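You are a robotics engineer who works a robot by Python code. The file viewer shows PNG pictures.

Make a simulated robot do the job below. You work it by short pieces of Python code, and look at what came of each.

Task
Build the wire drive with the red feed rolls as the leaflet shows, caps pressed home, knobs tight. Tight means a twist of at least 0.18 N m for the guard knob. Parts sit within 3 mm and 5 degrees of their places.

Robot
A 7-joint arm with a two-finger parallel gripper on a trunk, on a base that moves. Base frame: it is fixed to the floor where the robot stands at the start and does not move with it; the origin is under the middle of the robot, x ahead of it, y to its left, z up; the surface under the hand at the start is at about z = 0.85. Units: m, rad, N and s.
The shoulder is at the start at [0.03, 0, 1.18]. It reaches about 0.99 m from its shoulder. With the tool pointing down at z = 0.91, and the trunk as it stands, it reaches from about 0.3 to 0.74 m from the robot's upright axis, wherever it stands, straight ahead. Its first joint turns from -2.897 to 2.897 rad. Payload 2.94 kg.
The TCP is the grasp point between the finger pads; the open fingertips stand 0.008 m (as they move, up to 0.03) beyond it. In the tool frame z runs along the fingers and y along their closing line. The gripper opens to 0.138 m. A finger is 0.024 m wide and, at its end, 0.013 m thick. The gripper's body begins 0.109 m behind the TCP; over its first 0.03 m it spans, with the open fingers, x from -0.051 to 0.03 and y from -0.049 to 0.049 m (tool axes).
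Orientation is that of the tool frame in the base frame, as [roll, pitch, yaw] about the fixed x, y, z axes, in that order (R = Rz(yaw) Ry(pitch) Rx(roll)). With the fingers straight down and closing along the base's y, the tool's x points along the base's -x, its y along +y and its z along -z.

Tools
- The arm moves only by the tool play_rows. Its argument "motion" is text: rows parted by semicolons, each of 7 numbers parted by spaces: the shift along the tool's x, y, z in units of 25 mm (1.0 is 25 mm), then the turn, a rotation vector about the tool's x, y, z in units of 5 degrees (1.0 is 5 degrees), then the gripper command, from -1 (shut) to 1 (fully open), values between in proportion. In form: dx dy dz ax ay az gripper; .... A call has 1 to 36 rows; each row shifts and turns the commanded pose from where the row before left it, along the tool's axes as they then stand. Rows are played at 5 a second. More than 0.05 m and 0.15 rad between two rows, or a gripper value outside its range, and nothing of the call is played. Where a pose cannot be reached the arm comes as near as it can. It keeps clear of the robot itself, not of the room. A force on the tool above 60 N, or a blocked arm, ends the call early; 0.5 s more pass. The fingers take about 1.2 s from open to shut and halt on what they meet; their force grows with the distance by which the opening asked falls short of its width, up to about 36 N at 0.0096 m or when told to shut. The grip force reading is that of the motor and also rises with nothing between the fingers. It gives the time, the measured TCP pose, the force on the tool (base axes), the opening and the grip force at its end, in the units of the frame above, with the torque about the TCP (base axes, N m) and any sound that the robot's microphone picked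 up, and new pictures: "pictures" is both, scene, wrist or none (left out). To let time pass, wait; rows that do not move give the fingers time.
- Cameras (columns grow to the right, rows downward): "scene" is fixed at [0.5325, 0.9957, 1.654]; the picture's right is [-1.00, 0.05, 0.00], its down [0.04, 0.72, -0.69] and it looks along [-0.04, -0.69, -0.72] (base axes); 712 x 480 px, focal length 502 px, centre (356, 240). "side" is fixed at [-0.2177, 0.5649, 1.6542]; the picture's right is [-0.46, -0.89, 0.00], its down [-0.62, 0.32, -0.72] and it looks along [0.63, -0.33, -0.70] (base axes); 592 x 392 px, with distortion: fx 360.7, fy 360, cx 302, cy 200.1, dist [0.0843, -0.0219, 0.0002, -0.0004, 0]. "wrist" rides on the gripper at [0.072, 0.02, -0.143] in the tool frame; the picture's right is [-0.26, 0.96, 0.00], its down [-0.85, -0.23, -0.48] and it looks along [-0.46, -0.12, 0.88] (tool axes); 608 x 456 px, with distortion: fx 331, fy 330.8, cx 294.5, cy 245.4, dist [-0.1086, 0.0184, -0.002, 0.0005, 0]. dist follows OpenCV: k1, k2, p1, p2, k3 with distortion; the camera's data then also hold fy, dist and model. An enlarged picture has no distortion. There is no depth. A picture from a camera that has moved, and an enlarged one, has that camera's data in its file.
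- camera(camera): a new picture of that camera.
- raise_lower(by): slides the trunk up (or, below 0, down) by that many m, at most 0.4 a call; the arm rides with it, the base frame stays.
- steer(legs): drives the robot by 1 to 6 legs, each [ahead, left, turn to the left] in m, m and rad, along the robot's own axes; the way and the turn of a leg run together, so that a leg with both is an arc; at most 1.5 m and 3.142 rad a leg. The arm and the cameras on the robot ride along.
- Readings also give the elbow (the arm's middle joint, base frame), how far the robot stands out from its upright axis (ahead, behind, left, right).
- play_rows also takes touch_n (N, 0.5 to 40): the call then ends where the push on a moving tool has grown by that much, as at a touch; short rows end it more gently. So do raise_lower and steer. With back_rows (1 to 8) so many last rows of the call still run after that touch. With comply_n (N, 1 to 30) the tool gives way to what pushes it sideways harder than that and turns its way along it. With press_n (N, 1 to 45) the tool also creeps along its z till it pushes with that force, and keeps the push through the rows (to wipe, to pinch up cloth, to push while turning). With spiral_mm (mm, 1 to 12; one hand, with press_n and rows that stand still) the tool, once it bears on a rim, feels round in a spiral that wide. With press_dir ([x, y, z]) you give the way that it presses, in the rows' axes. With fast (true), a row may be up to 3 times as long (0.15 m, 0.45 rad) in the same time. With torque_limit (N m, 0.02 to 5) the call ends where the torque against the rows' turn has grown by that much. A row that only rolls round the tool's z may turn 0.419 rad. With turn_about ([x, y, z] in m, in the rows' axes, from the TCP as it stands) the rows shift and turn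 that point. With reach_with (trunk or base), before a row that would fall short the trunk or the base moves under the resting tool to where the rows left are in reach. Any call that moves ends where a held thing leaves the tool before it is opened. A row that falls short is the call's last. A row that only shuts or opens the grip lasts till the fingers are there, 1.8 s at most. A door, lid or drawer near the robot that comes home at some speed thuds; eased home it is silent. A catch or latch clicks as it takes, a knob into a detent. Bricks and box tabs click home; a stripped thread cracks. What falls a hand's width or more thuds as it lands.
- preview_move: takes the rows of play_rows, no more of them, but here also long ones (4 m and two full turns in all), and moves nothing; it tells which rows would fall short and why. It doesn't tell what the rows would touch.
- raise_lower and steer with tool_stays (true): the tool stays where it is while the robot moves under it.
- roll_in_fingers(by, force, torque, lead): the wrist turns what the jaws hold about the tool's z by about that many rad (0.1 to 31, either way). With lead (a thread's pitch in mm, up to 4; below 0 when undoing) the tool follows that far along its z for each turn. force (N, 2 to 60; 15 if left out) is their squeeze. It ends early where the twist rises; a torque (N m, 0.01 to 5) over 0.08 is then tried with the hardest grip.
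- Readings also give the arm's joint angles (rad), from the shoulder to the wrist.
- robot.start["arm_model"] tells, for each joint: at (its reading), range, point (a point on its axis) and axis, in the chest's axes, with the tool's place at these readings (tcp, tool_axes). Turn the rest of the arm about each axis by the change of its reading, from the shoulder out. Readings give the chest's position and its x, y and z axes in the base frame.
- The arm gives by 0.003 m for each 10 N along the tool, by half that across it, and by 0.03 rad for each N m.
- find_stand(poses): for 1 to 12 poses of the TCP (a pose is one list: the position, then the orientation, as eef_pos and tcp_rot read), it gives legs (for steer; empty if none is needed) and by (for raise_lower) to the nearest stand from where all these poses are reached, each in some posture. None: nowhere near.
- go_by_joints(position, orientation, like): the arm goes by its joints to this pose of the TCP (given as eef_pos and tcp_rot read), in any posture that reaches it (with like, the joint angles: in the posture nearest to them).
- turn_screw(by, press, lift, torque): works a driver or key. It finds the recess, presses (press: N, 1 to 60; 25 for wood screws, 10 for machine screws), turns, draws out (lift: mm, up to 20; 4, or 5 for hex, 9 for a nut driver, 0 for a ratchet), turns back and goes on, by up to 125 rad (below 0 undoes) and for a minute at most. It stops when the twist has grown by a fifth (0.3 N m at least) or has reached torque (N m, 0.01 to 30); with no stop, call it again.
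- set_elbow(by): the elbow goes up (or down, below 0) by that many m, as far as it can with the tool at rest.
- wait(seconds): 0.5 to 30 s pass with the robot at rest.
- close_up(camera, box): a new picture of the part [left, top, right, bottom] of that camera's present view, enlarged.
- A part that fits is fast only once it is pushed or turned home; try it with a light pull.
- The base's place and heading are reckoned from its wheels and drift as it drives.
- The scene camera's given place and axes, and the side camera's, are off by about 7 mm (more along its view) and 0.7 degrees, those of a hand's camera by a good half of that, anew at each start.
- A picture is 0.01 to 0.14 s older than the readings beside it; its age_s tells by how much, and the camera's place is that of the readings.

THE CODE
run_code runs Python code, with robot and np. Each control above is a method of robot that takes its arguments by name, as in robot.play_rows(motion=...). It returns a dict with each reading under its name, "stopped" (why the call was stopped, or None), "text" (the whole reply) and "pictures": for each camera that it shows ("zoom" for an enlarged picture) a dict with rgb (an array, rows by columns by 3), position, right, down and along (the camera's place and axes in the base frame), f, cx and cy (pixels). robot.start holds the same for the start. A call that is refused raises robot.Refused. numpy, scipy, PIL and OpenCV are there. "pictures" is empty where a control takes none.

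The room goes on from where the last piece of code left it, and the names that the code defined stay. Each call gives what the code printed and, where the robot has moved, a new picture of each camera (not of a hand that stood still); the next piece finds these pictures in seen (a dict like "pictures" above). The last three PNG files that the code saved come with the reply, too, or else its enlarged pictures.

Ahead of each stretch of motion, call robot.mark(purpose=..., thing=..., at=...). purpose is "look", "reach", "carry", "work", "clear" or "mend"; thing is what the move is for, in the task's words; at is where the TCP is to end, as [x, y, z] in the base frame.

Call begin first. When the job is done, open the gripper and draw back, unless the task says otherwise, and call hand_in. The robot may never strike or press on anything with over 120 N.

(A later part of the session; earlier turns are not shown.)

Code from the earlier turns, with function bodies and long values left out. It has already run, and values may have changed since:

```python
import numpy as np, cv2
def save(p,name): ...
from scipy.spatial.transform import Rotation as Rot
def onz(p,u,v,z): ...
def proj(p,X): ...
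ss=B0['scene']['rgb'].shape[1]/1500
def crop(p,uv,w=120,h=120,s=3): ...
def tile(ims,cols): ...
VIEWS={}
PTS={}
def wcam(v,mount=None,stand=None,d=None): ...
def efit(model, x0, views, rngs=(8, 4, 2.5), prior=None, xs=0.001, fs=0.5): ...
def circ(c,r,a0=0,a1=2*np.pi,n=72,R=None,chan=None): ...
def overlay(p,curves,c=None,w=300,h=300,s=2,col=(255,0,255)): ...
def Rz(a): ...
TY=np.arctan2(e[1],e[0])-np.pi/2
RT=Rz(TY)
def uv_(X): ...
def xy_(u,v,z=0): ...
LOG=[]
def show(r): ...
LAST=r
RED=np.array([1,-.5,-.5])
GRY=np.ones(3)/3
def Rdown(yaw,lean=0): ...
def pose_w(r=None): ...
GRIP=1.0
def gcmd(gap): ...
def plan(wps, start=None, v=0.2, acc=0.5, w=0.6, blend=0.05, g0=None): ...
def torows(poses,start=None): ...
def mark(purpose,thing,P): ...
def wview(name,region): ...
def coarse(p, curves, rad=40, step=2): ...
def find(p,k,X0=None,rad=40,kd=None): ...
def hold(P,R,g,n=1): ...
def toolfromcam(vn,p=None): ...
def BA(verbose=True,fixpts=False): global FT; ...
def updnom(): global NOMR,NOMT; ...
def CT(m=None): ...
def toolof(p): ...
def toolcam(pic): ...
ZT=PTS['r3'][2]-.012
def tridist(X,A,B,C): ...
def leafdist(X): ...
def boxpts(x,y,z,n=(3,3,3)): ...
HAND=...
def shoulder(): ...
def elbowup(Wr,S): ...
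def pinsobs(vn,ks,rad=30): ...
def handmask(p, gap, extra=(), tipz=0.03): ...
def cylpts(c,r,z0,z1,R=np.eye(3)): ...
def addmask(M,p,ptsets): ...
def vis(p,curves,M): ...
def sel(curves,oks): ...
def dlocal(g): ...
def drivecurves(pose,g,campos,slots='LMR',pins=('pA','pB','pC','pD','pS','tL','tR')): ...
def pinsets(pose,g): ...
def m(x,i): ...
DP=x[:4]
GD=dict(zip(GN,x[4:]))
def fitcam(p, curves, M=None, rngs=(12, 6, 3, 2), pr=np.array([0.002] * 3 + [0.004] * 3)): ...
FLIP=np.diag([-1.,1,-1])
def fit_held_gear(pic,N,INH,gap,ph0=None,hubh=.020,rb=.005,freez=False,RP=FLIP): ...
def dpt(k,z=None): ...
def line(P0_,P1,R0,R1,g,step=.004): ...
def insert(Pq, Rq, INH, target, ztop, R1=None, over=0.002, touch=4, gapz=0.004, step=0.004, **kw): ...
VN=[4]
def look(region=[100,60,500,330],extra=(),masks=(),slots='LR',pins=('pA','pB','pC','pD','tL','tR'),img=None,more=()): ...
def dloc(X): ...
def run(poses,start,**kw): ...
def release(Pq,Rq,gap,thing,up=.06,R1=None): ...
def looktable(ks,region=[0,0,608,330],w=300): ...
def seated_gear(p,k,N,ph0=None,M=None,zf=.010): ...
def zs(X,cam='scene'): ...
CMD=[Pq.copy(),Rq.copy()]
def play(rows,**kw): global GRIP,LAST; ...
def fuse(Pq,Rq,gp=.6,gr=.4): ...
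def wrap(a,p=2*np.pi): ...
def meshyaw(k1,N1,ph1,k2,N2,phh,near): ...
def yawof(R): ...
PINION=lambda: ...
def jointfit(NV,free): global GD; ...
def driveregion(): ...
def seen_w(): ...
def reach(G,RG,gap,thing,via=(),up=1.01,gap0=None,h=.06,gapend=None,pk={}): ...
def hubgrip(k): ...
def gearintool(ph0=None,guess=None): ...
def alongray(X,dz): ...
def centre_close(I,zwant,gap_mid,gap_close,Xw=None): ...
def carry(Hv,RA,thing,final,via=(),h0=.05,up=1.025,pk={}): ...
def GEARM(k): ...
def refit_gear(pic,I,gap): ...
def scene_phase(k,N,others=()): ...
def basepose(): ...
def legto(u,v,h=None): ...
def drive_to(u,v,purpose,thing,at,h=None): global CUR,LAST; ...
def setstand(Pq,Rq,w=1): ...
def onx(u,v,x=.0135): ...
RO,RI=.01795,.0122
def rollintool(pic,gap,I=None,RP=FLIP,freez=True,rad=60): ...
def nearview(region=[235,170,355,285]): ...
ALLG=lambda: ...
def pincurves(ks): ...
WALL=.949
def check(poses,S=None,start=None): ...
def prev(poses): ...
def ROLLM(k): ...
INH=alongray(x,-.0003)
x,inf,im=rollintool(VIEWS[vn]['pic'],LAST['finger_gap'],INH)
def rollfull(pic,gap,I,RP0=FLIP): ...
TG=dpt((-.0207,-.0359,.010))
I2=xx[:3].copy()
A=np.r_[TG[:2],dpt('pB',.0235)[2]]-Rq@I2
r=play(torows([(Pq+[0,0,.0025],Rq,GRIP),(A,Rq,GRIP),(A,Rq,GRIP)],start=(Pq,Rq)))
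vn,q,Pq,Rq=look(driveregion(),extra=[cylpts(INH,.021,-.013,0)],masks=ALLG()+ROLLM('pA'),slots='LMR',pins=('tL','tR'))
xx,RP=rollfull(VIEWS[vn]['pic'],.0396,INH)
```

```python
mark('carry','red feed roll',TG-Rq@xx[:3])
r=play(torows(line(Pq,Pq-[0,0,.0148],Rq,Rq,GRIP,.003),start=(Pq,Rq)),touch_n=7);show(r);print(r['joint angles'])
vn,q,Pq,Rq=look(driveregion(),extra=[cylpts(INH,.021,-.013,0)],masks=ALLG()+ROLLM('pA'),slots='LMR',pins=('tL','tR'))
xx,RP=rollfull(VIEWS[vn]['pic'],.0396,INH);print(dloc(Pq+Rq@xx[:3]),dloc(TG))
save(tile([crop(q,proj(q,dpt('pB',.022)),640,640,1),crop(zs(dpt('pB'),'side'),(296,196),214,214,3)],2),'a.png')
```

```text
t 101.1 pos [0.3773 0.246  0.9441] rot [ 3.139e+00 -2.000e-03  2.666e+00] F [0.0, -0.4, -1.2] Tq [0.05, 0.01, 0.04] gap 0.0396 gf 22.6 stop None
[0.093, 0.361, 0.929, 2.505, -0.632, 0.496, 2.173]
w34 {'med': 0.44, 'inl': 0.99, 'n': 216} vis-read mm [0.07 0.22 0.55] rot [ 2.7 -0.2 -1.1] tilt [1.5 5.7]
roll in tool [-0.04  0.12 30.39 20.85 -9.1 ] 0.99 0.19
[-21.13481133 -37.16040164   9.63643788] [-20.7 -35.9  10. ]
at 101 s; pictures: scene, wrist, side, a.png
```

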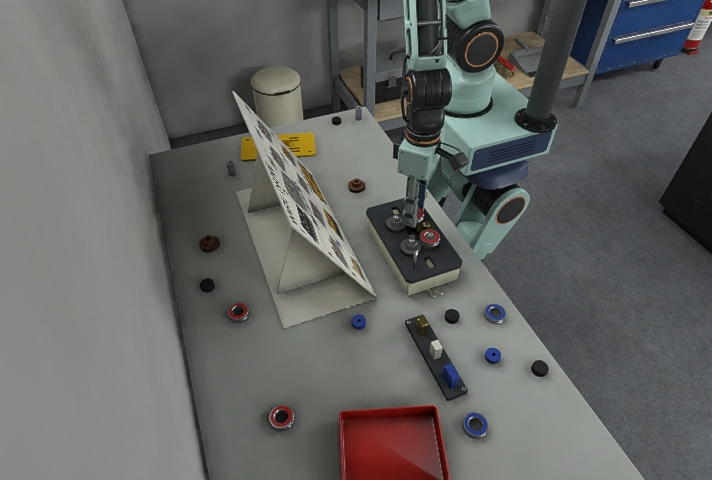

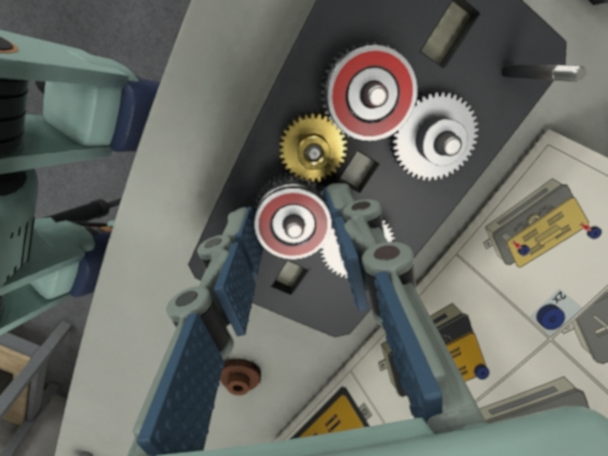

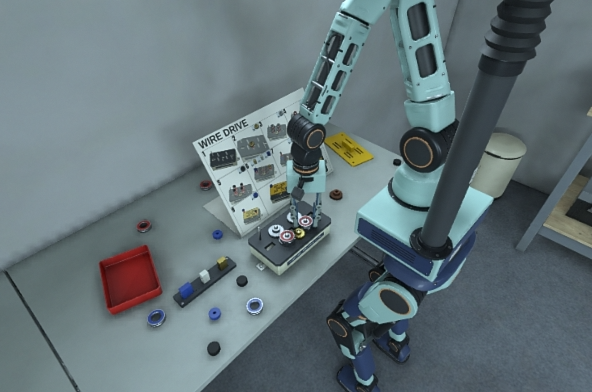

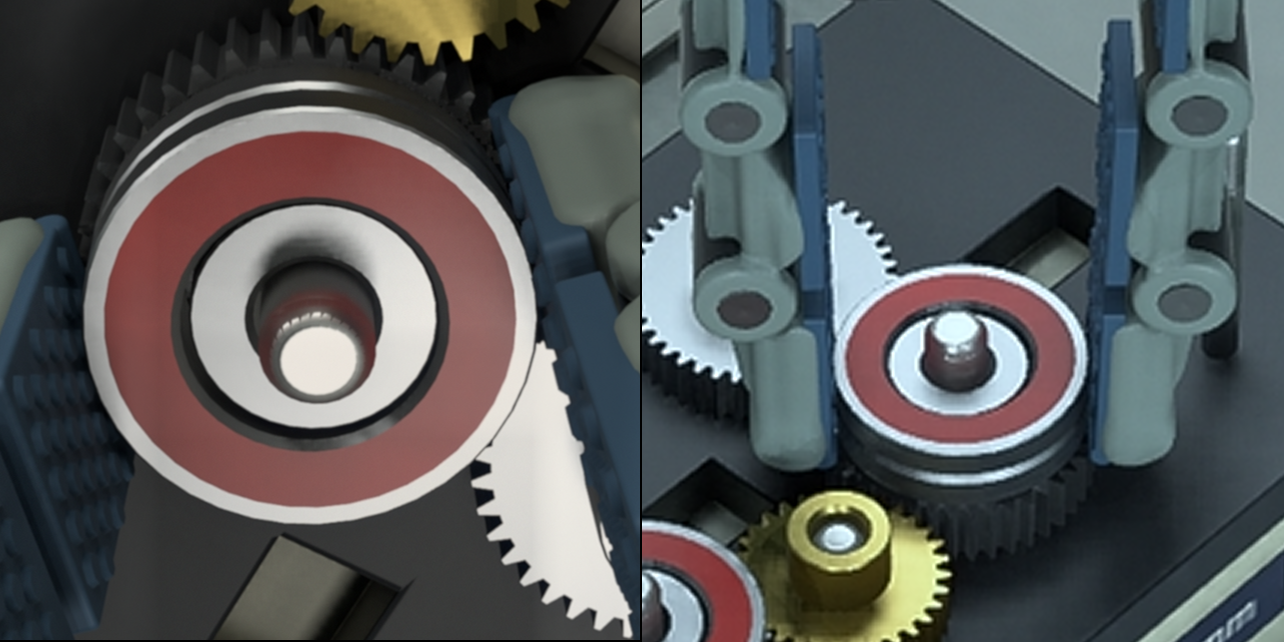

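```python
fuse(Pq,Rq,gp=.5,gr=.2)
G=np.r_[PTS['r2'][:2],ZT+.0315];RG=Rdown(TY+.2)
wp=[(np.r_[CMD[0][:2],1.04],CMD[1],gcmd(.046)),(xy_(.64,.13,1.19),Rdown(TY-.1),gcmd(.05)),(xy_(.80,.158,1.19),RG,gcmd(.055)),(np.r_[G[:2],1.05],RG,gcmd(.058)),(G,RG,gcmd(.054))]
poses=plan(wp,start=CMD,acc=.35,blend=.06,g0=gcmd(.046));c=check(poses);prev(poses)
for yy in(0,.4,.7,1.0,1.3):
    print(yy,end=' ');X=np.concatenate([G+[0,0,h]+HAND@Rdown(TY+yy).T for h in np.arange(0,.17,.01)]);print(leafdist(X).min())
```

```text
actual-cmd [ 0.82 -0.28  0.65] [4.5 0.5 1.5]
rows 24 clear: hand-leaflet 0.006 at [0.839 0.165 0.98 ] forearm-leaflet 0.040 wall 0.055 reach 0.289..0.674
every row is in reach
0 0.011832733218848292
0.4 0.004449526574235904
0.7 0.009182821025320646
1.0 0.023103150561575334
1.3 0.030709766134278386
at 101 s; pictures: scene, wrist, side
```

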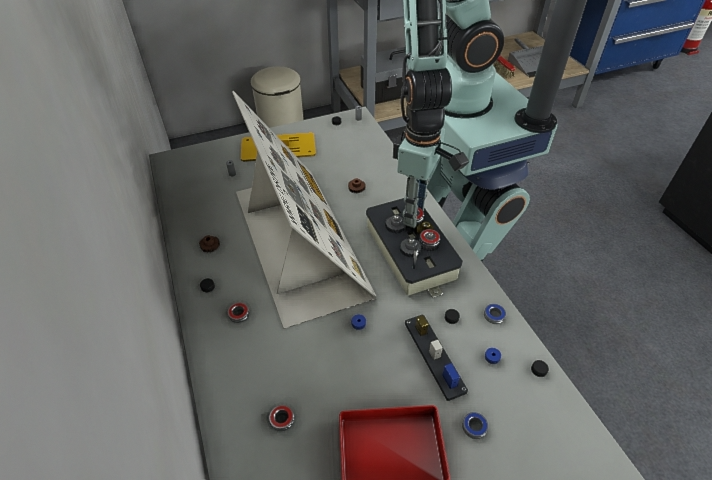

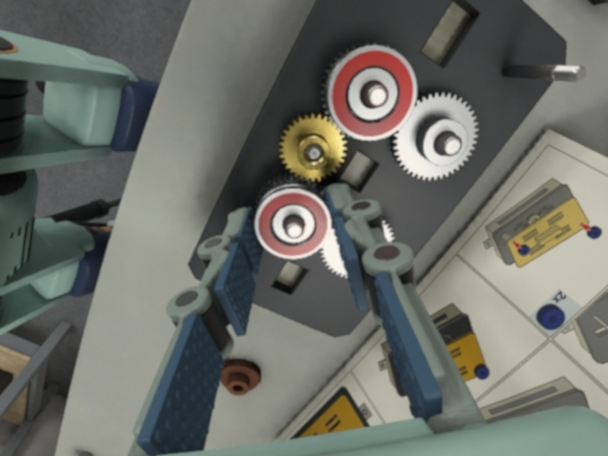

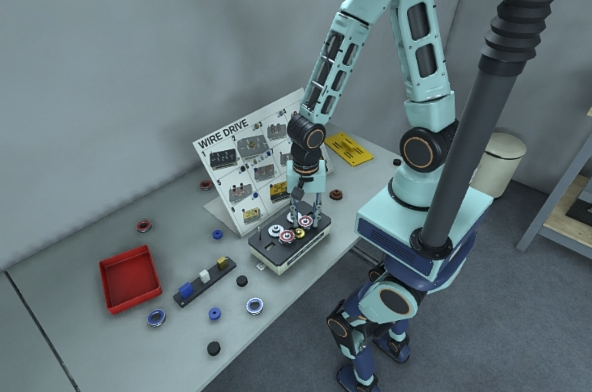

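```python
p=wcam(VIEWS['scene0'])
print([uv_(onz(p,*(np.array(a)*ss),ZT+.002)).round(3) for a in[(469,728),(369,452),(490,846),(328,381),(700,658)]])
RG=Rdown(TY-.8)
wp=[(np.r_[CMD[0][:2],1.04],CMD[1],gcmd(.046)),(xy_(.64,.13,1.195),RG,gcmd(.05)),(xy_(.815,.16,1.195),RG,gcmd(.055)),(np.r_[G[:2],1.07],RG,gcmd(.058)),(G,RG,gcmd(.054))]
poses=plan(wp,start=CMD,acc=.35,blend=.06,g0=gcmd(.046));c=check(poses);prev(poses)
```

```text
[array([0.757, 0.145, 0.851]), array([ 0.756, -0.108,  0.851]), array([0.768, 0.229, 0.851]), array([ 0.766, -0.19 ,  0.851]), array([0.612, 0.146, 0.851])]
rows 24 clear: hand-leaflet 0.034 at [0.839 0.165 0.881] forearm-leaflet 0.040 wall 0.052 reach 0.289..0.684
every row is in reach
at 101 s; pictures: scene, wrist, side
```

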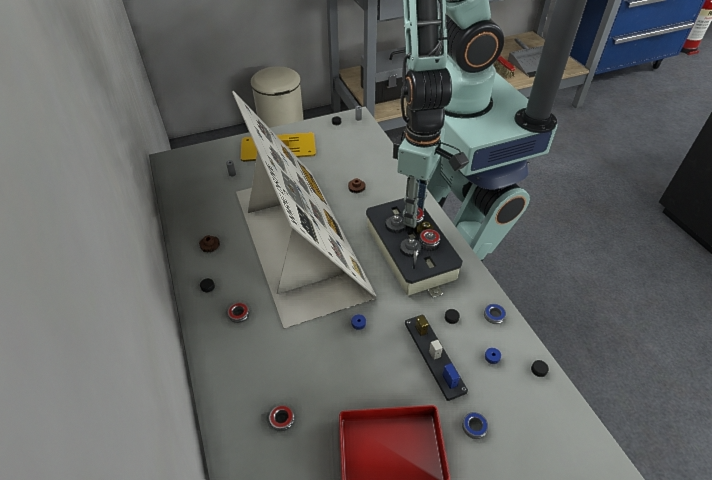

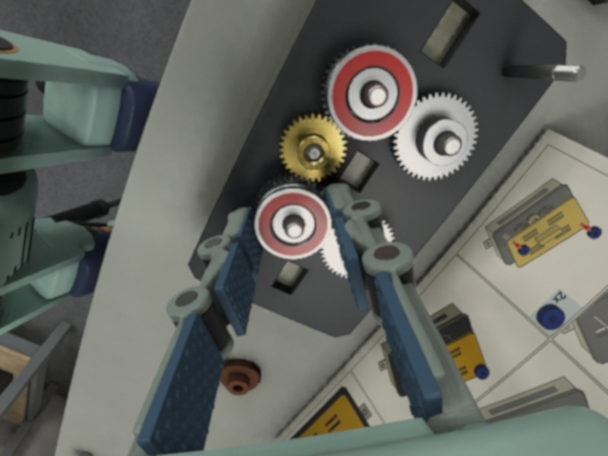

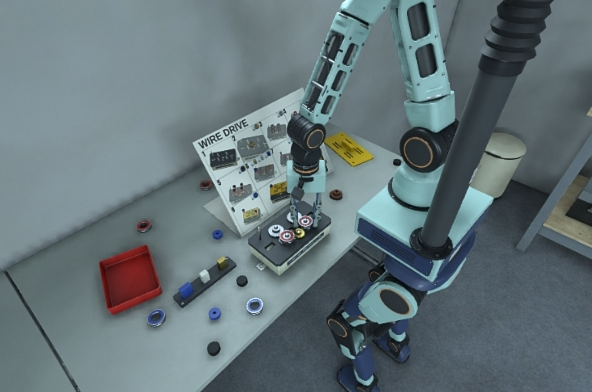

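```python
r=release(CMD[0],CMD[1],.0455,'red feed roll');show(r)
mark('reach','red feed roll',G);r=run(poses,CMD)
x,inf,im=rollintool(nearview(),LAST['finger_gap']);save(im,'a.png')
```

```text
t 101.7 pos [0.3772 0.2459 0.9442] rot [ 3.139e+00 -2.000e-03  2.666e+00] F [-0.5, 0.8, -0.6] Tq [0.03, -0.02, 0.0] gap 0.0458 gf 0.1 stop None
t 104.0 pos [0.3917 0.2543 1.0387] rot [-3.14   0.004  2.665] F [0.0, 0.2, -0.1] Tq [0.02, 0.03, 0.0] gap 0.0458 gf 0.0 stop stopped in row 5: the arm was blocked (arm near the robot's body); the commanded pose is now the measured one
 rows 24 err mm [-344.39 -178.25  157.91] rot err [-3.2 -2.9 -0.6] elbow [ 0.261 -0.072  1.541] J [0.632, 0.005, 1.379, 2.381, -0.012, 0.761, 1.553]
roll in tool [ 3.4   5.47 29.15] 0.69 0.28
at 104 s; pictures: scene, wrist, side, a.png
```

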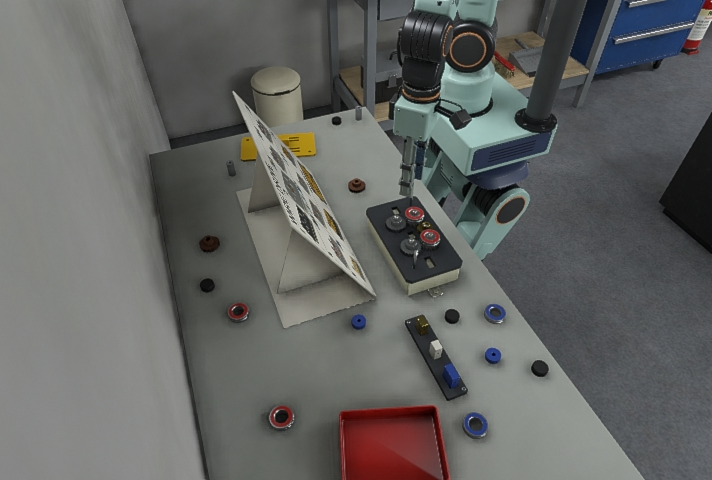

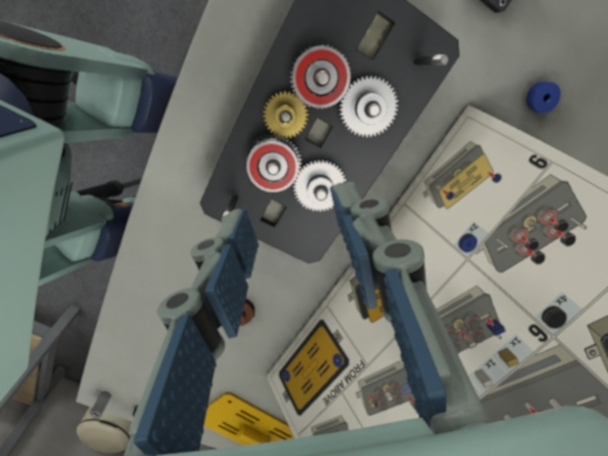

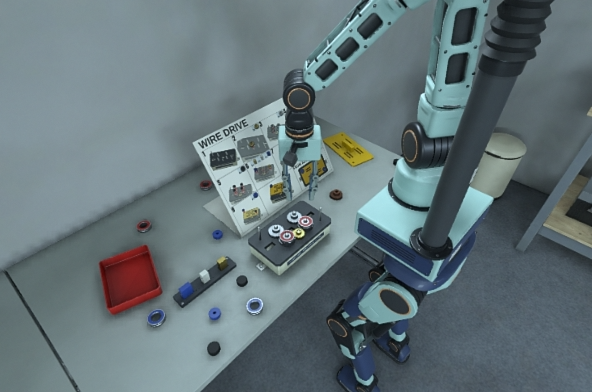

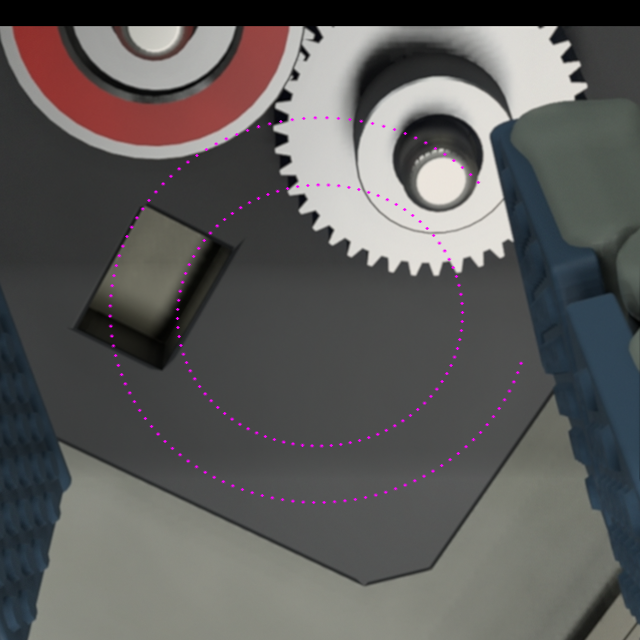

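```python
vn,q,Pq,Rq=look(driveregion(),masks=ALLG()+ROLLM('pA')+ROLLM('pB'),slots='LMR',pins=('tL','tR'))
CMD[:]=[Pq,Rq];print(uv_(Pq))
wp=[(xy_(.56,.125,1.08),RG,gcmd(.048)),(xy_(.66,.135,1.195),RG,gcmd(.05)),(xy_(.815,.16,1.195),RG,gcmd(.055)),(np.r_[G[:2],1.07],RG,gcmd(.058)),(np.r_[G[:2],.99],RG,gcmd(.058))]
poses=plan(wp,start=CMD,acc=.35,blend=.06);c=check(poses);prev(poses)
mark('reach','red feed roll',G);r=run(poses,CMD);print(r['text'])
```

```text
w36 {'med': 0.36, 'inl': 0.96, 'n': 273} vis-read mm [-0.78  0.27 -0.21] rot [ 3.6 -0.7 -0.3] tilt [ 3.4 -0.8]
[0.45499528 0.11034252 1.03848698]
rows 18 clear: hand-leaflet 0.043 at [0.798 0.157 1.18 ] forearm-leaflet 0.128 wall 0.052 reach 0.330..0.685
every row is in reach
t 108.0 pos [0.7371 0.4279 0.9885] rot [-3.139 -0.006  2.669] F [-0.4, 0.1, 0.4] Tq [0.03, 0.03, 0.03] gap 0.0574 gf 0.0 stop None
 rows 18 err mm [-0.86 -1.   -1.5 ] rot err [0.4 6.5 3.4] elbow [ 0.565 -0.049  1.32 ] J [-0.058, 1.117, 0.838, 0.949, -0.754, 1.339, 1.522]
time: 108.0
eef_pos: [0.7371, 0.4279, 0.9885]
tcp_rot: [-3.139, -0.006, 2.669]
force: [-0.4, 0.1, 0.4]
wrist_torque: [0.03, 0.03, 0.03]
finger_gap: 0.0574
grasp_force: 0.0
joint angles: [-0.058, 1.117, 0.838, 0.949, -0.754, 1.339, 1.522]
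elbow: [0.5465, 0.1384, 1.32]
joints allow a turn about the tool's z of: [1.571, -4.538]
trunk travel left (down, up): [-0.401, 0.052]
robot x, y, heading: [0.2167, -0.0165, 0.321]
stands out: [0.69, 0.283, 0.346, 0.283]
chest position: [0.2165, -0.0181, 1.1812]
chest axes: [[0.9486, 0.3165, 0.0], [-0.3165, 0.9486, 0.0], [0.0, 0.0, 1.0]]
stops so far: 1
at 108 s; pictures: scene, wrist, side, 898_zoom.png, 899_zoom.png, 900_zoom.png
```

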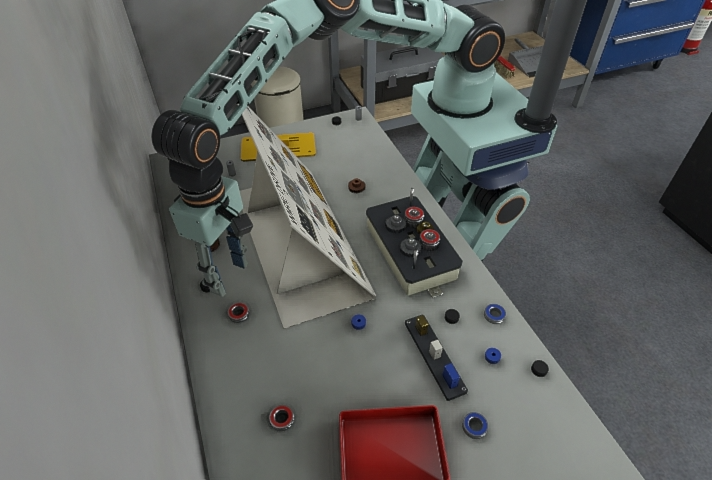

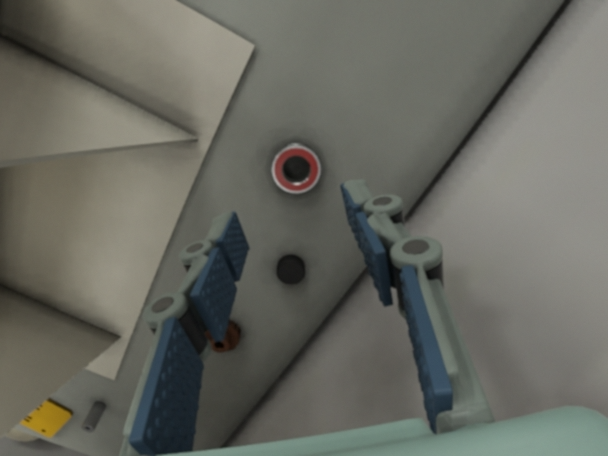

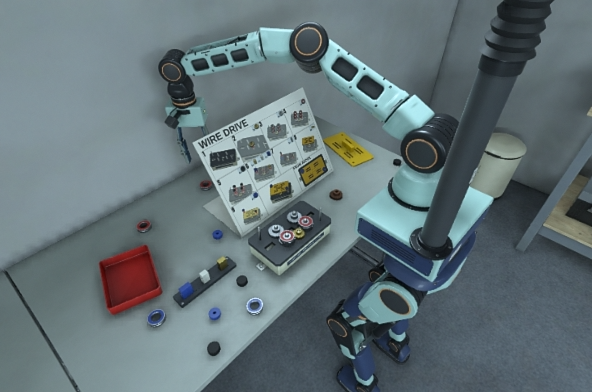

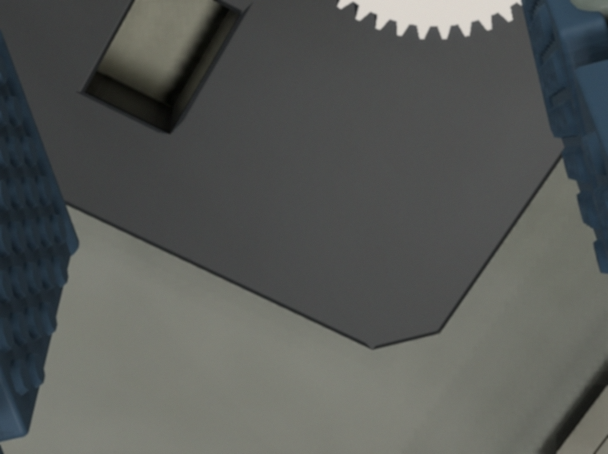

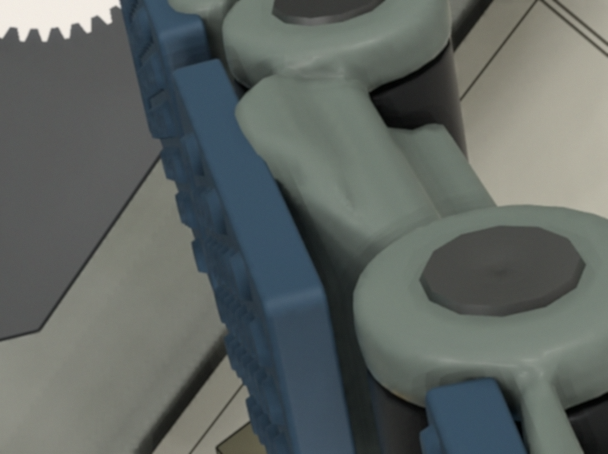

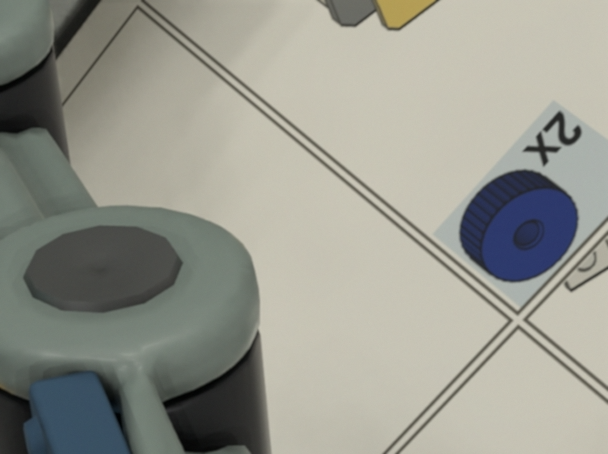

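```python
VN[0]+=1;vC='w%d'%VN[0];p=wview(vC,[180,120,340,370])
X,rr,inf,cv=find(p,'r2',rad=50);off=X-PTS['r2'];print(off*1000,rr,inf['inl'])
def capcurves(c,r=.0133,h=.0145,campos=None,R=np.eye(3)):
    v=R.T@(campos-c);a=np.arctan2(v[1],v[0])
    return [circ(np.array(c)+R@[0,0,h],r,a0=a+np.pi/2+.25,a1=a+3*np.pi/2-.25,n=40,R=R,chan=-GRY),circ(c,r,a0=a-np.pi/2+.25,a1=a+np.pi/2-.25,n=40,R=R,chan=-GRY)]
c0=np.r_[PTS['c2'][:2],ZT]+off;d=coarse(p,capcurves(c0,campos=p['position']),30);c0=onz(p,*(proj(p,c0)+d),ZT)
x,inf=efit(lambda x,i:capcurves(np.r_[x[:2],ZT],x[2],x[3],p['position']),np.r_[c0[:2],.0133,.0145],[p],rngs=(5,3,2));print(x,inf['inl'],uv_(np.r_[x[:2],0]-off),uv_(PTS['c2']))
PTS['c2'][:2]=x[:2]-off[:2]
save(overlay(p,capcurves(np.r_[x[:2],ZT],x[2],x[3],p['position']),None,260,260,3),'a.png')
mark('mend','elbow',CMD[0]);r=robot.set_elbow(by=0.05);LAST=r;print(r['text'])
```

```text
[0.66471751 0.3404959  0.        ] [0.01785089 0.01213316] 1.0
[0.8101763  0.36226384 0.01362964 0.01200122] 0.9875 [0.88347162 0.07599601 0.        ] [0.88252913 0.07784113 0.86378959]
time: 109.0
eef_pos: [0.7375, 0.4294, 0.99]
tcp_rot: [-3.138, -0.004, 2.669]
force: [0.1, -0.5, 0.6]
wrist_torque: [-0.03, 0.0, 0.03]
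finger_gap: 0.0568
grasp_force: 0.0
joint angles: [-0.208, 1.019, 0.44, 0.948, -0.387, 1.248, 1.374]
elbow: [0.5198, 0.1712, 1.3429]
out of reach, approached as far as the arm can: row 1
trunk travel left (down, up): [-0.401, 0.052]
robot x, y, heading: [0.2167, -0.0165, 0.321]
stands out: [0.69, 0.283, 0.346, 0.283]
chest position: [0.2162, -0.0179, 1.1812]
chest axes: [[0.9486, 0.3166, 0.0002], [-0.3166, 0.9486, -0.0003], [-0.0003, 0.0002, 1.0]]
stops so far: 1
at 109 s; pictures: scene, wrist, side, a.png
```

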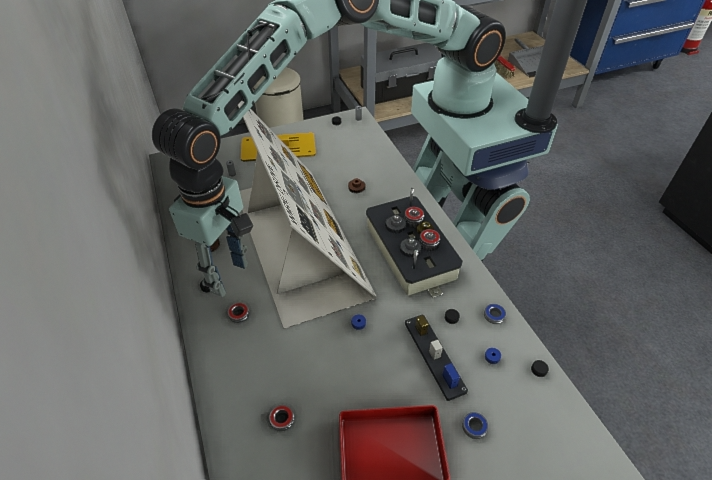

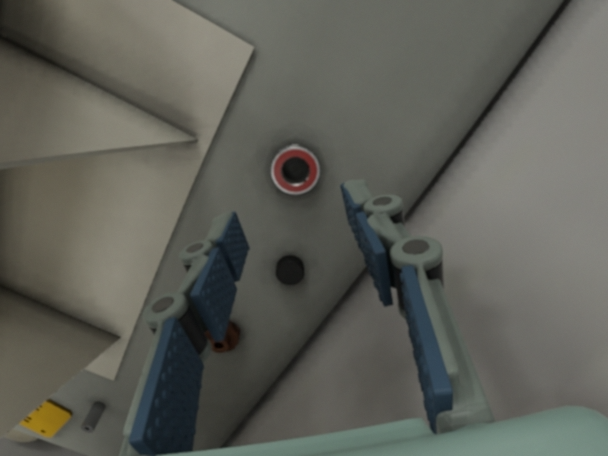

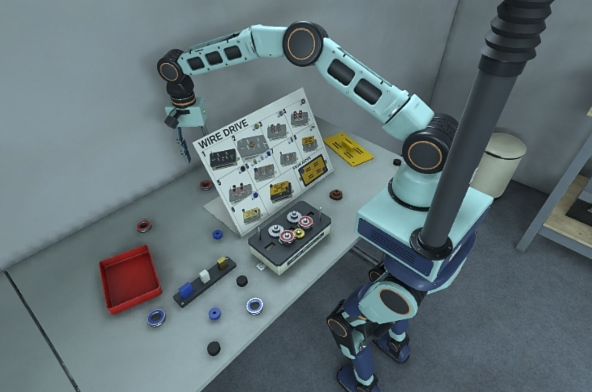

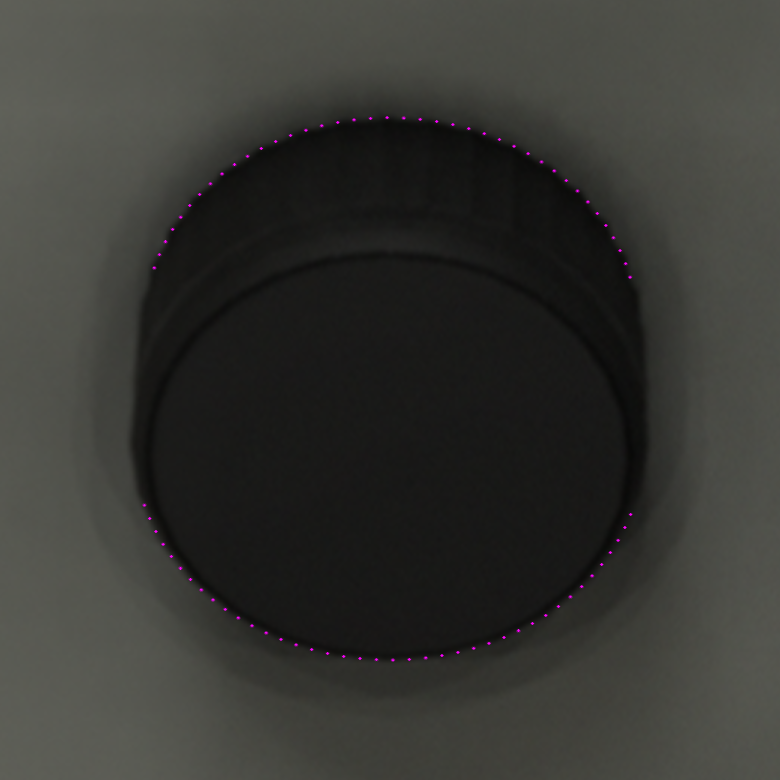

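```python
Pm,Rm=pose_w();fuse(Pm-off*.5,Rm,gp=.5,gr=.3)
G=np.r_[PTS['r2'][:2],ZT+.0318]
mark('reach','red feed roll',G);r=run(plan([(G,RG,gcmd(.054))],start=CMD,acc=.3,v=.15),CMD)
x,inf,im=rollintool(nearview(),LAST['finger_gap']);assert inf['inl']>.95 and not r['stopped']
centre_close(x,.0308,.047,.0325,np.r_[PTS['r2'][:2],ZT])
assert .0375<LAST['finger_gap']<.0415
x,inf,im=rollintool(nearview(),LAST['finger_gap']);INH=x.copy()
RA=Rdown(DP[3]+.05);Hv=dpt('pD',.027)-RA@INH
poses=carry(Hv,RA,'red feed roll',dpt('pD',.010)-RA@INH,h0=1.07,via=[(xy_(.815,.16,1.2),CMD[1],None),(xy_(.66,.135,1.2),Rdown(TY-.4),None),(xy_(.53,.115,1.07),RA,None)],up=1.015,pk=dict(blend=.06));prev(poses)
r=run(poses+hold(Hv,RA,GRIP,2),CMD)
vn,q,Pq,Rq=look(driveregion(),extra=[cylpts(INH,.021,-.013,0)],masks=ALLG()+ROLLM('pA')+ROLLM('pB'),slots='LMR',pins=('tL','tR'));fuse(Pq,Rq,gr=.25);setstand(Pq,Rq)
x,inf,im=rollintool(VIEWS[vn]['pic'],LAST['finger_gap'],INH);print(dloc(Pq+Rq@x).round(2),dloc(Pq+Rq@INH).round(2))
save(tile([im,overlay(q,[circ(dpt('pD'),GD['rp']),circ(dpt((.0211,-.0357,.0215)),.0109)],dpt('pD'),640,640,1)],2),'b.png')
```

```text
actual-cmd [-0.8   0.34 -0.  ] [-1.4  5.2  3.4]
t 110.8 pos [0.7381 0.4294 0.8802] rot [-3.135e+00 -1.000e-03  2.668e+00] F [0.3, -0.2, 0.6] Tq [0.01, -0.01, 0.02] gap 0.0544 gf 0.0 stop None
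 rows 7 err mm [ 0.13  0.51 -0.89] rot err [-5.4  3.8  2.4] elbow [ 5.650e-01 -1.000e-03  1.294e+00] J [-0.229, 1.168, 0.386, 0.97, -0.407, 1.073, 1.388]
roll in tool [-1.21  0.54 31.02] 1.0 0.19
actual-cmd [-1.32  0.06 -0.78] [-5.4  3.8  2.4]
t 111.4 pos [0.7394 0.4282 0.8801] rot [-3.137e+00 -1.000e-03  2.668e+00] F [0.8, 0.7, -0.1] Tq [0.03, 0.01, 0.0] gap 0.0388 gf 20.9 stop None
roll in tool [ 0.37  0.15 31.01] 1.0 0.17
rows 23 clear: hand-leaflet 0.035 at [0.84  0.165 0.884] forearm-leaflet 0.042 wall 0.052 reach 0.324..0.688
every row is in reach
t 116.5 pos [0.4175 0.2593 0.9606] rot [ 3.139e+00 -1.000e-03 -2.771e+00] F [0.5, -0.1, -0.8] Tq [0.02, -0.01, -0.03] gap 0.0388 gf 19.6 stop None
 rows 25 err mm [ 0.32 -1.79 -2.03] rot err [ 2.   1.9 -0.6] elbow [ 0.361 -0.059  1.517] J [-0.091, 0.293, 0.634, 2.398, -0.34, 0.532, 0.951]
w40 {'med': 0.39, 'inl': 0.93, 'n': 302} vis-read mm [-0.19  0.71  0.2 ] rot [-1.2  2.5  0.8] tilt [-3.8  2.3]
actual-cmd [ 0.13 -1.08 -1.83] [0.9 4.4 0.2]
stand [ 0.0032 -0.0028  0.0108]
roll in tool [ 0.21  0.16 31.12] 1.0 0.19
[ 20.63 -36.69  25.06] [ 20.46 -36.7   25.17]
at 117 s; pictures: scene, wrist, side, b.png
```

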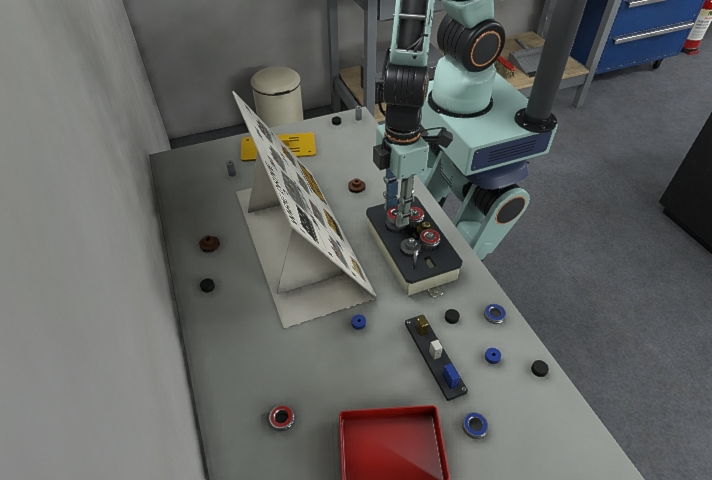

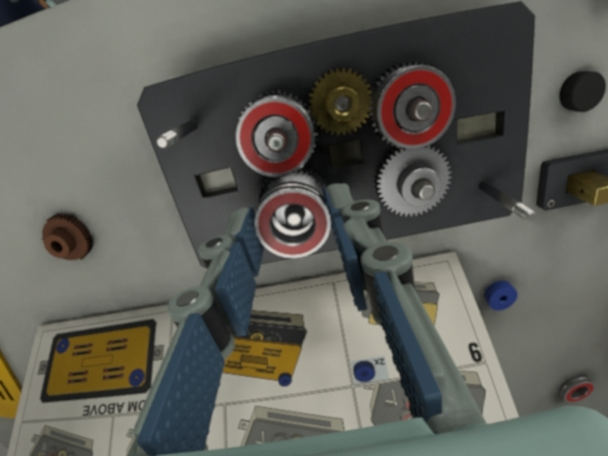

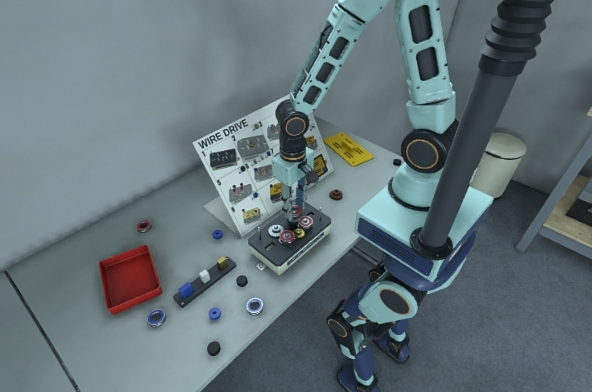

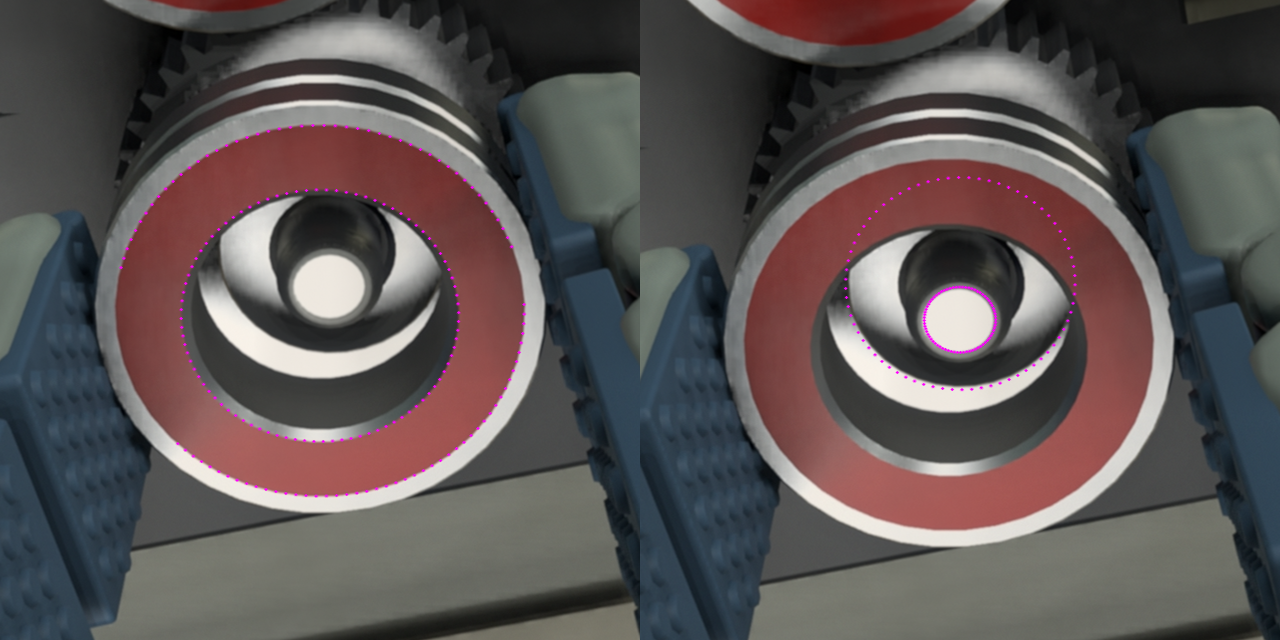

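```python
def damp(Pq,Rq,INH,target,k=.75):
    c=Pq+Rq@INH;return np.r_[c[:2]+k*(target[:2]-c[:2]),target[2]]
INH=alongray(x,-.0003)
r=insert(Pq,Rq,INH,damp(Pq,Rq,INH,dpt((.0210,-.0358,.010))),dpt('pD',.0215)[2],touch=7,over=.0012,gapz=.002,step=.003)
vn,q,Pq,Rq=look(driveregion(),extra=[cylpts(INH,.021,-.013,0)],masks=ALLG()+ROLLM('pA')+ROLLM('pB'),slots='LMR',pins=('tL','tR'))
xx,RP=rollfull(VIEWS[vn]['pic'],LAST['finger_gap'],INH);print(dloc(Pq+Rq@xx[:3]))
save(tile([crop(q,proj(q,dpt('pD',.022)),640,640,1),crop(zs(dpt('pD'),'scene'),(356,240),320,320,2)],2),'a.png')
```

```text
t 118.0 pos [0.4192 0.2618 0.9462] rot [-3.141e+00  1.000e-03 -2.769e+00] F [-1.9, -0.5, -0.7] Tq [-0.05, 0.09, 0.0] gap 0.0388 gf 19.7 stop None
went down 14.4 of 15.4 mm to seat
w41 {'med': 0.5, 'inl': 0.92, 'n': 302} vis-read mm [-0.93 -0.63  0.39] rot [-2.1  2.3 -1.2] tilt [-1.8 -1.8]
roll in tool [ 0.1   0.17 31.3  -1.81 -0.97] 1.0 0.14
[ 22.07787819 -35.81446766  10.66432892]
at 118 s; pictures: scene, wrist, side, a.png
```

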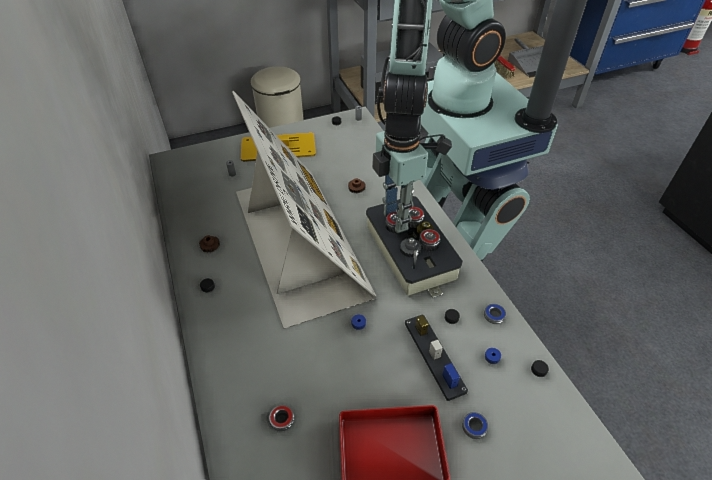

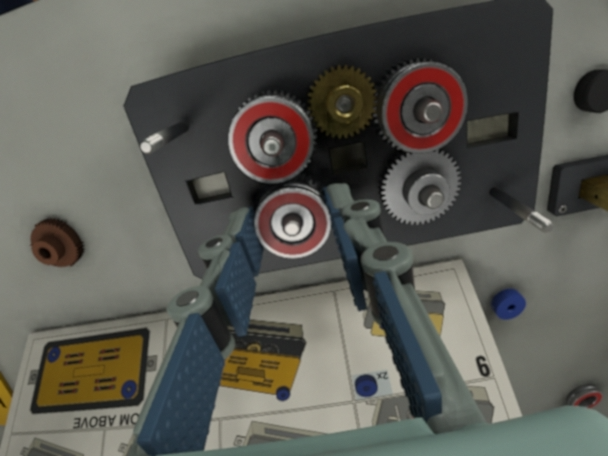

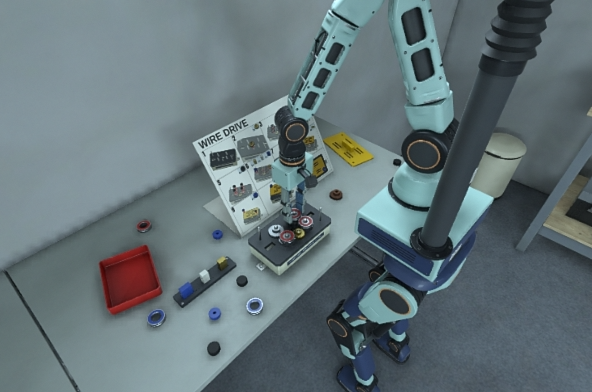

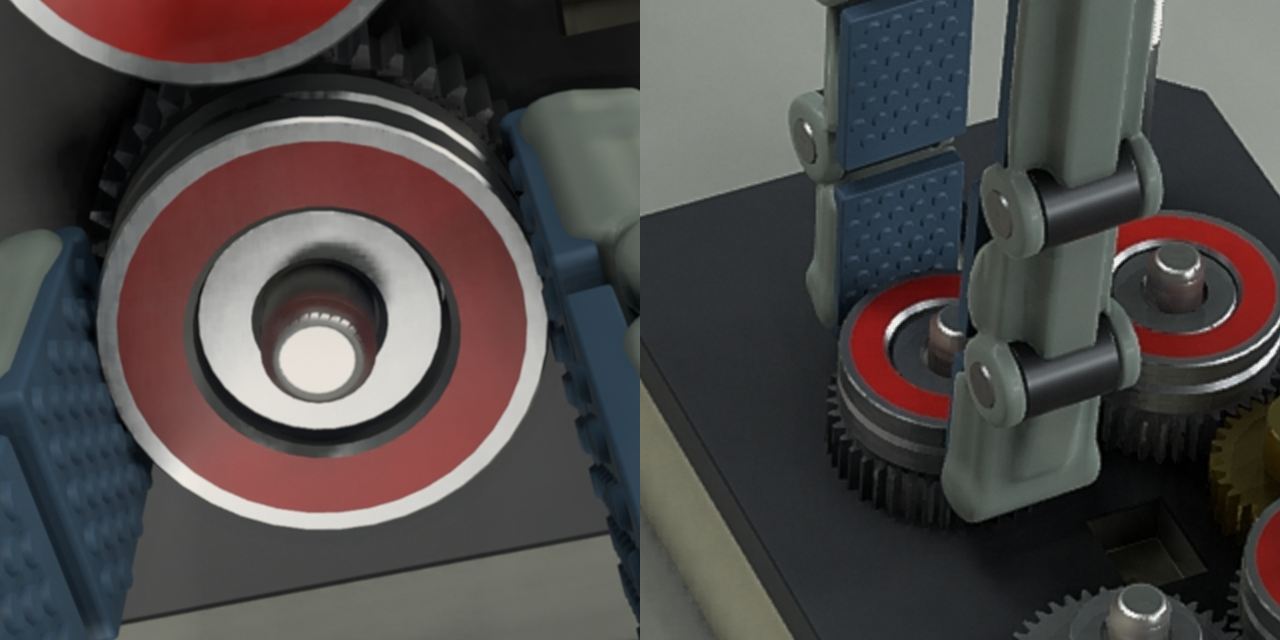

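```python
def check(poses,S=None,start=None):
    S=shoulder() if S is None else S;dl=df=dw=eh=9;Ls=[];pp=[]
    for (P0_,R0_,g0),(P1,R1,g1) in zip([(CMD[0],CMD[1],0)]+poses[:-1],poses): pp+=[((P0_+P1)/2,R1),(P1,R1)]
    for P,R in pp:
        X=P+HAND@R.T;d=leafdist(X).min()
        if d<dl: dl=d;at=uv_(P).round(3)
        dw=min(dw,WALL-(X@RT)[:,0].max());Wr=P-R[:,2]*.272;E,L=elbowup(Wr,S);Ls.append(L)
        if E is not None:
            df=min(df,leafdist(Wr+np.linspace(0,1,20)[:,None]*(E-Wr)).min()-.045);h=(Wr-S)[:2];eh=min(eh,(E-S)[:2]@h/np.linalg.norm(h))
    print('rows %d clear: hand-leaflet %.3f at %s forearm-leaflet %.3f wall %.3f reach %.3f..%.3f elbow out %.3f'%(len(poses),dl,at,df,dw,min(Ls),max(Ls),eh))
    return dl,df,dw,min(Ls),max(Ls),eh
fuse(Pq,Rq,gp=.5,gr=.2)
r=play([np.r_[0,0,.0013/.025,0,0,0,GRIP]]);show(r)
r=release(CMD[0],CMD[1],.046,'red feed roll');show(r)
LEAN=np.radians(15);RG=Rdown(TY+.70,LEAN);IW=np.array([.004,.0002,.0335]);G=np.r_[PTS['r4'][:2],ZT]-RG@IW
wp=[(np.r_[CMD[0][:2],1.015],CMD[1],gcmd(.046)),(xy_(.58,.33,1.03),Rdown(TY+.45,.08),gcmd(.05)),(G+xy_(-.03,0,.09),RG,gcmd(.058)),(G+[0,0,.035],RG,gcmd(.058)),(G,RG,gcmd(.054))]
poses=plan(wp,start=CMD,acc=.35,blend=.05);c=check(poses);prev(poses)
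```

```text
actual-cmd [0.74 0.19 1.61] [-2.5  0.1  0.3]
t 118.6 pos [0.419  0.2615 0.946 ] rot [-3.14   0.    -2.772] F [-2.7, -0.8, 0.3] Tq [0.01, 0.01, 0.02] gap 0.0388 gf 20.3 stop None
t 119.1 pos [0.4199 0.2603 0.9444] rot [-3.14   0.    -2.772] F [-0.5, 0.1, 0.3] Tq [0.02, 0.0, -0.04] gap 0.0459 gf 0.0 stop None
rows 19 clear: hand-leaflet 0.058 at [0.568 0.296 1.027] forearm-leaflet 0.050 wall 0.083 reach 0.321..0.689 elbow out 0.086
every row is in reach
at 119 s; pictures: scene, wrist, side
```

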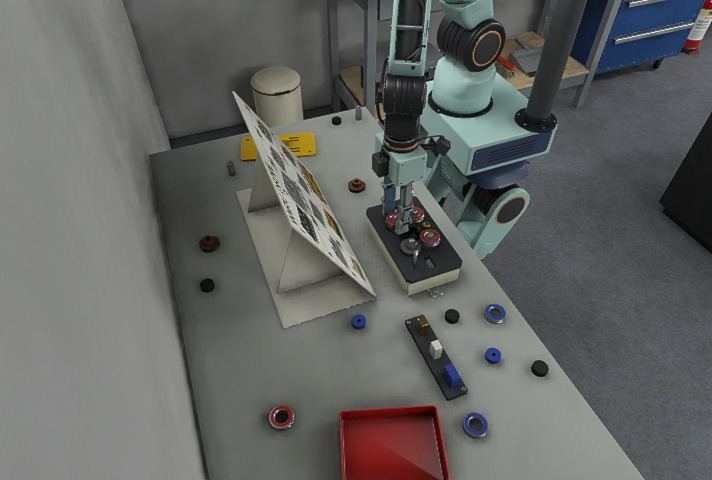

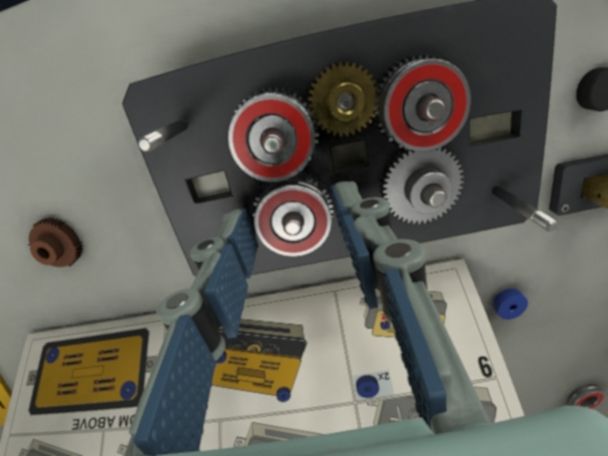

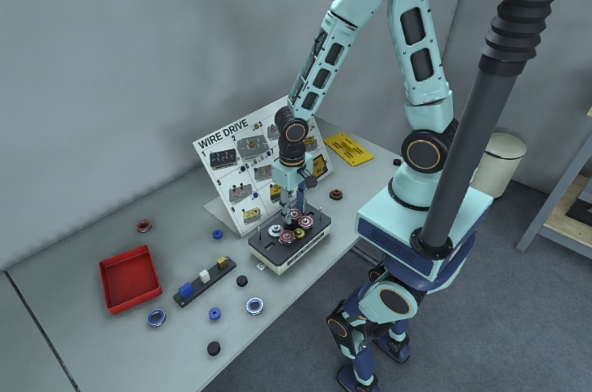

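```python
wp[-1]=(G+[0,0,.002],RG,gcmd(.054));poses=plan(wp,start=CMD,acc=.35,blend=.05)
mark('reach','red feed roll',G);r=run(poses,CMD);assert not r['stopped']
RPL=pose_w()[1].T@Rz(TY+.70)
x,inf,im=rollintool(nearview(),LAST['finger_gap'],I=IW+[0,0,.002],RP=RPL);save(im,'a.png');print(RPL[:,2])
```

```text
t 123.8 pos [0.6434 0.6384 0.8852] rot [-3.139  0.264 -2.116] F [0.3, 0.1, -0.3] Tq [0.01, 0.01, 0.02] gap 0.0543 gf 0.1 stop None
 rows 19 err mm [ 0.3  -1.34  0.52] rot err [ 0.6 -3.3  1.1] elbow [0.538 0.094 1.236] J [-0.494, 1.328, 0.62, 0.717, -0.71, 0.969, 0.239]
roll in tool [ 2.91  1.66 36.22] 1.0 0.14
[-0.26094404 -0.00250283 -0.96535068]
at 124 s; pictures: scene, wrist, side, a.png
```

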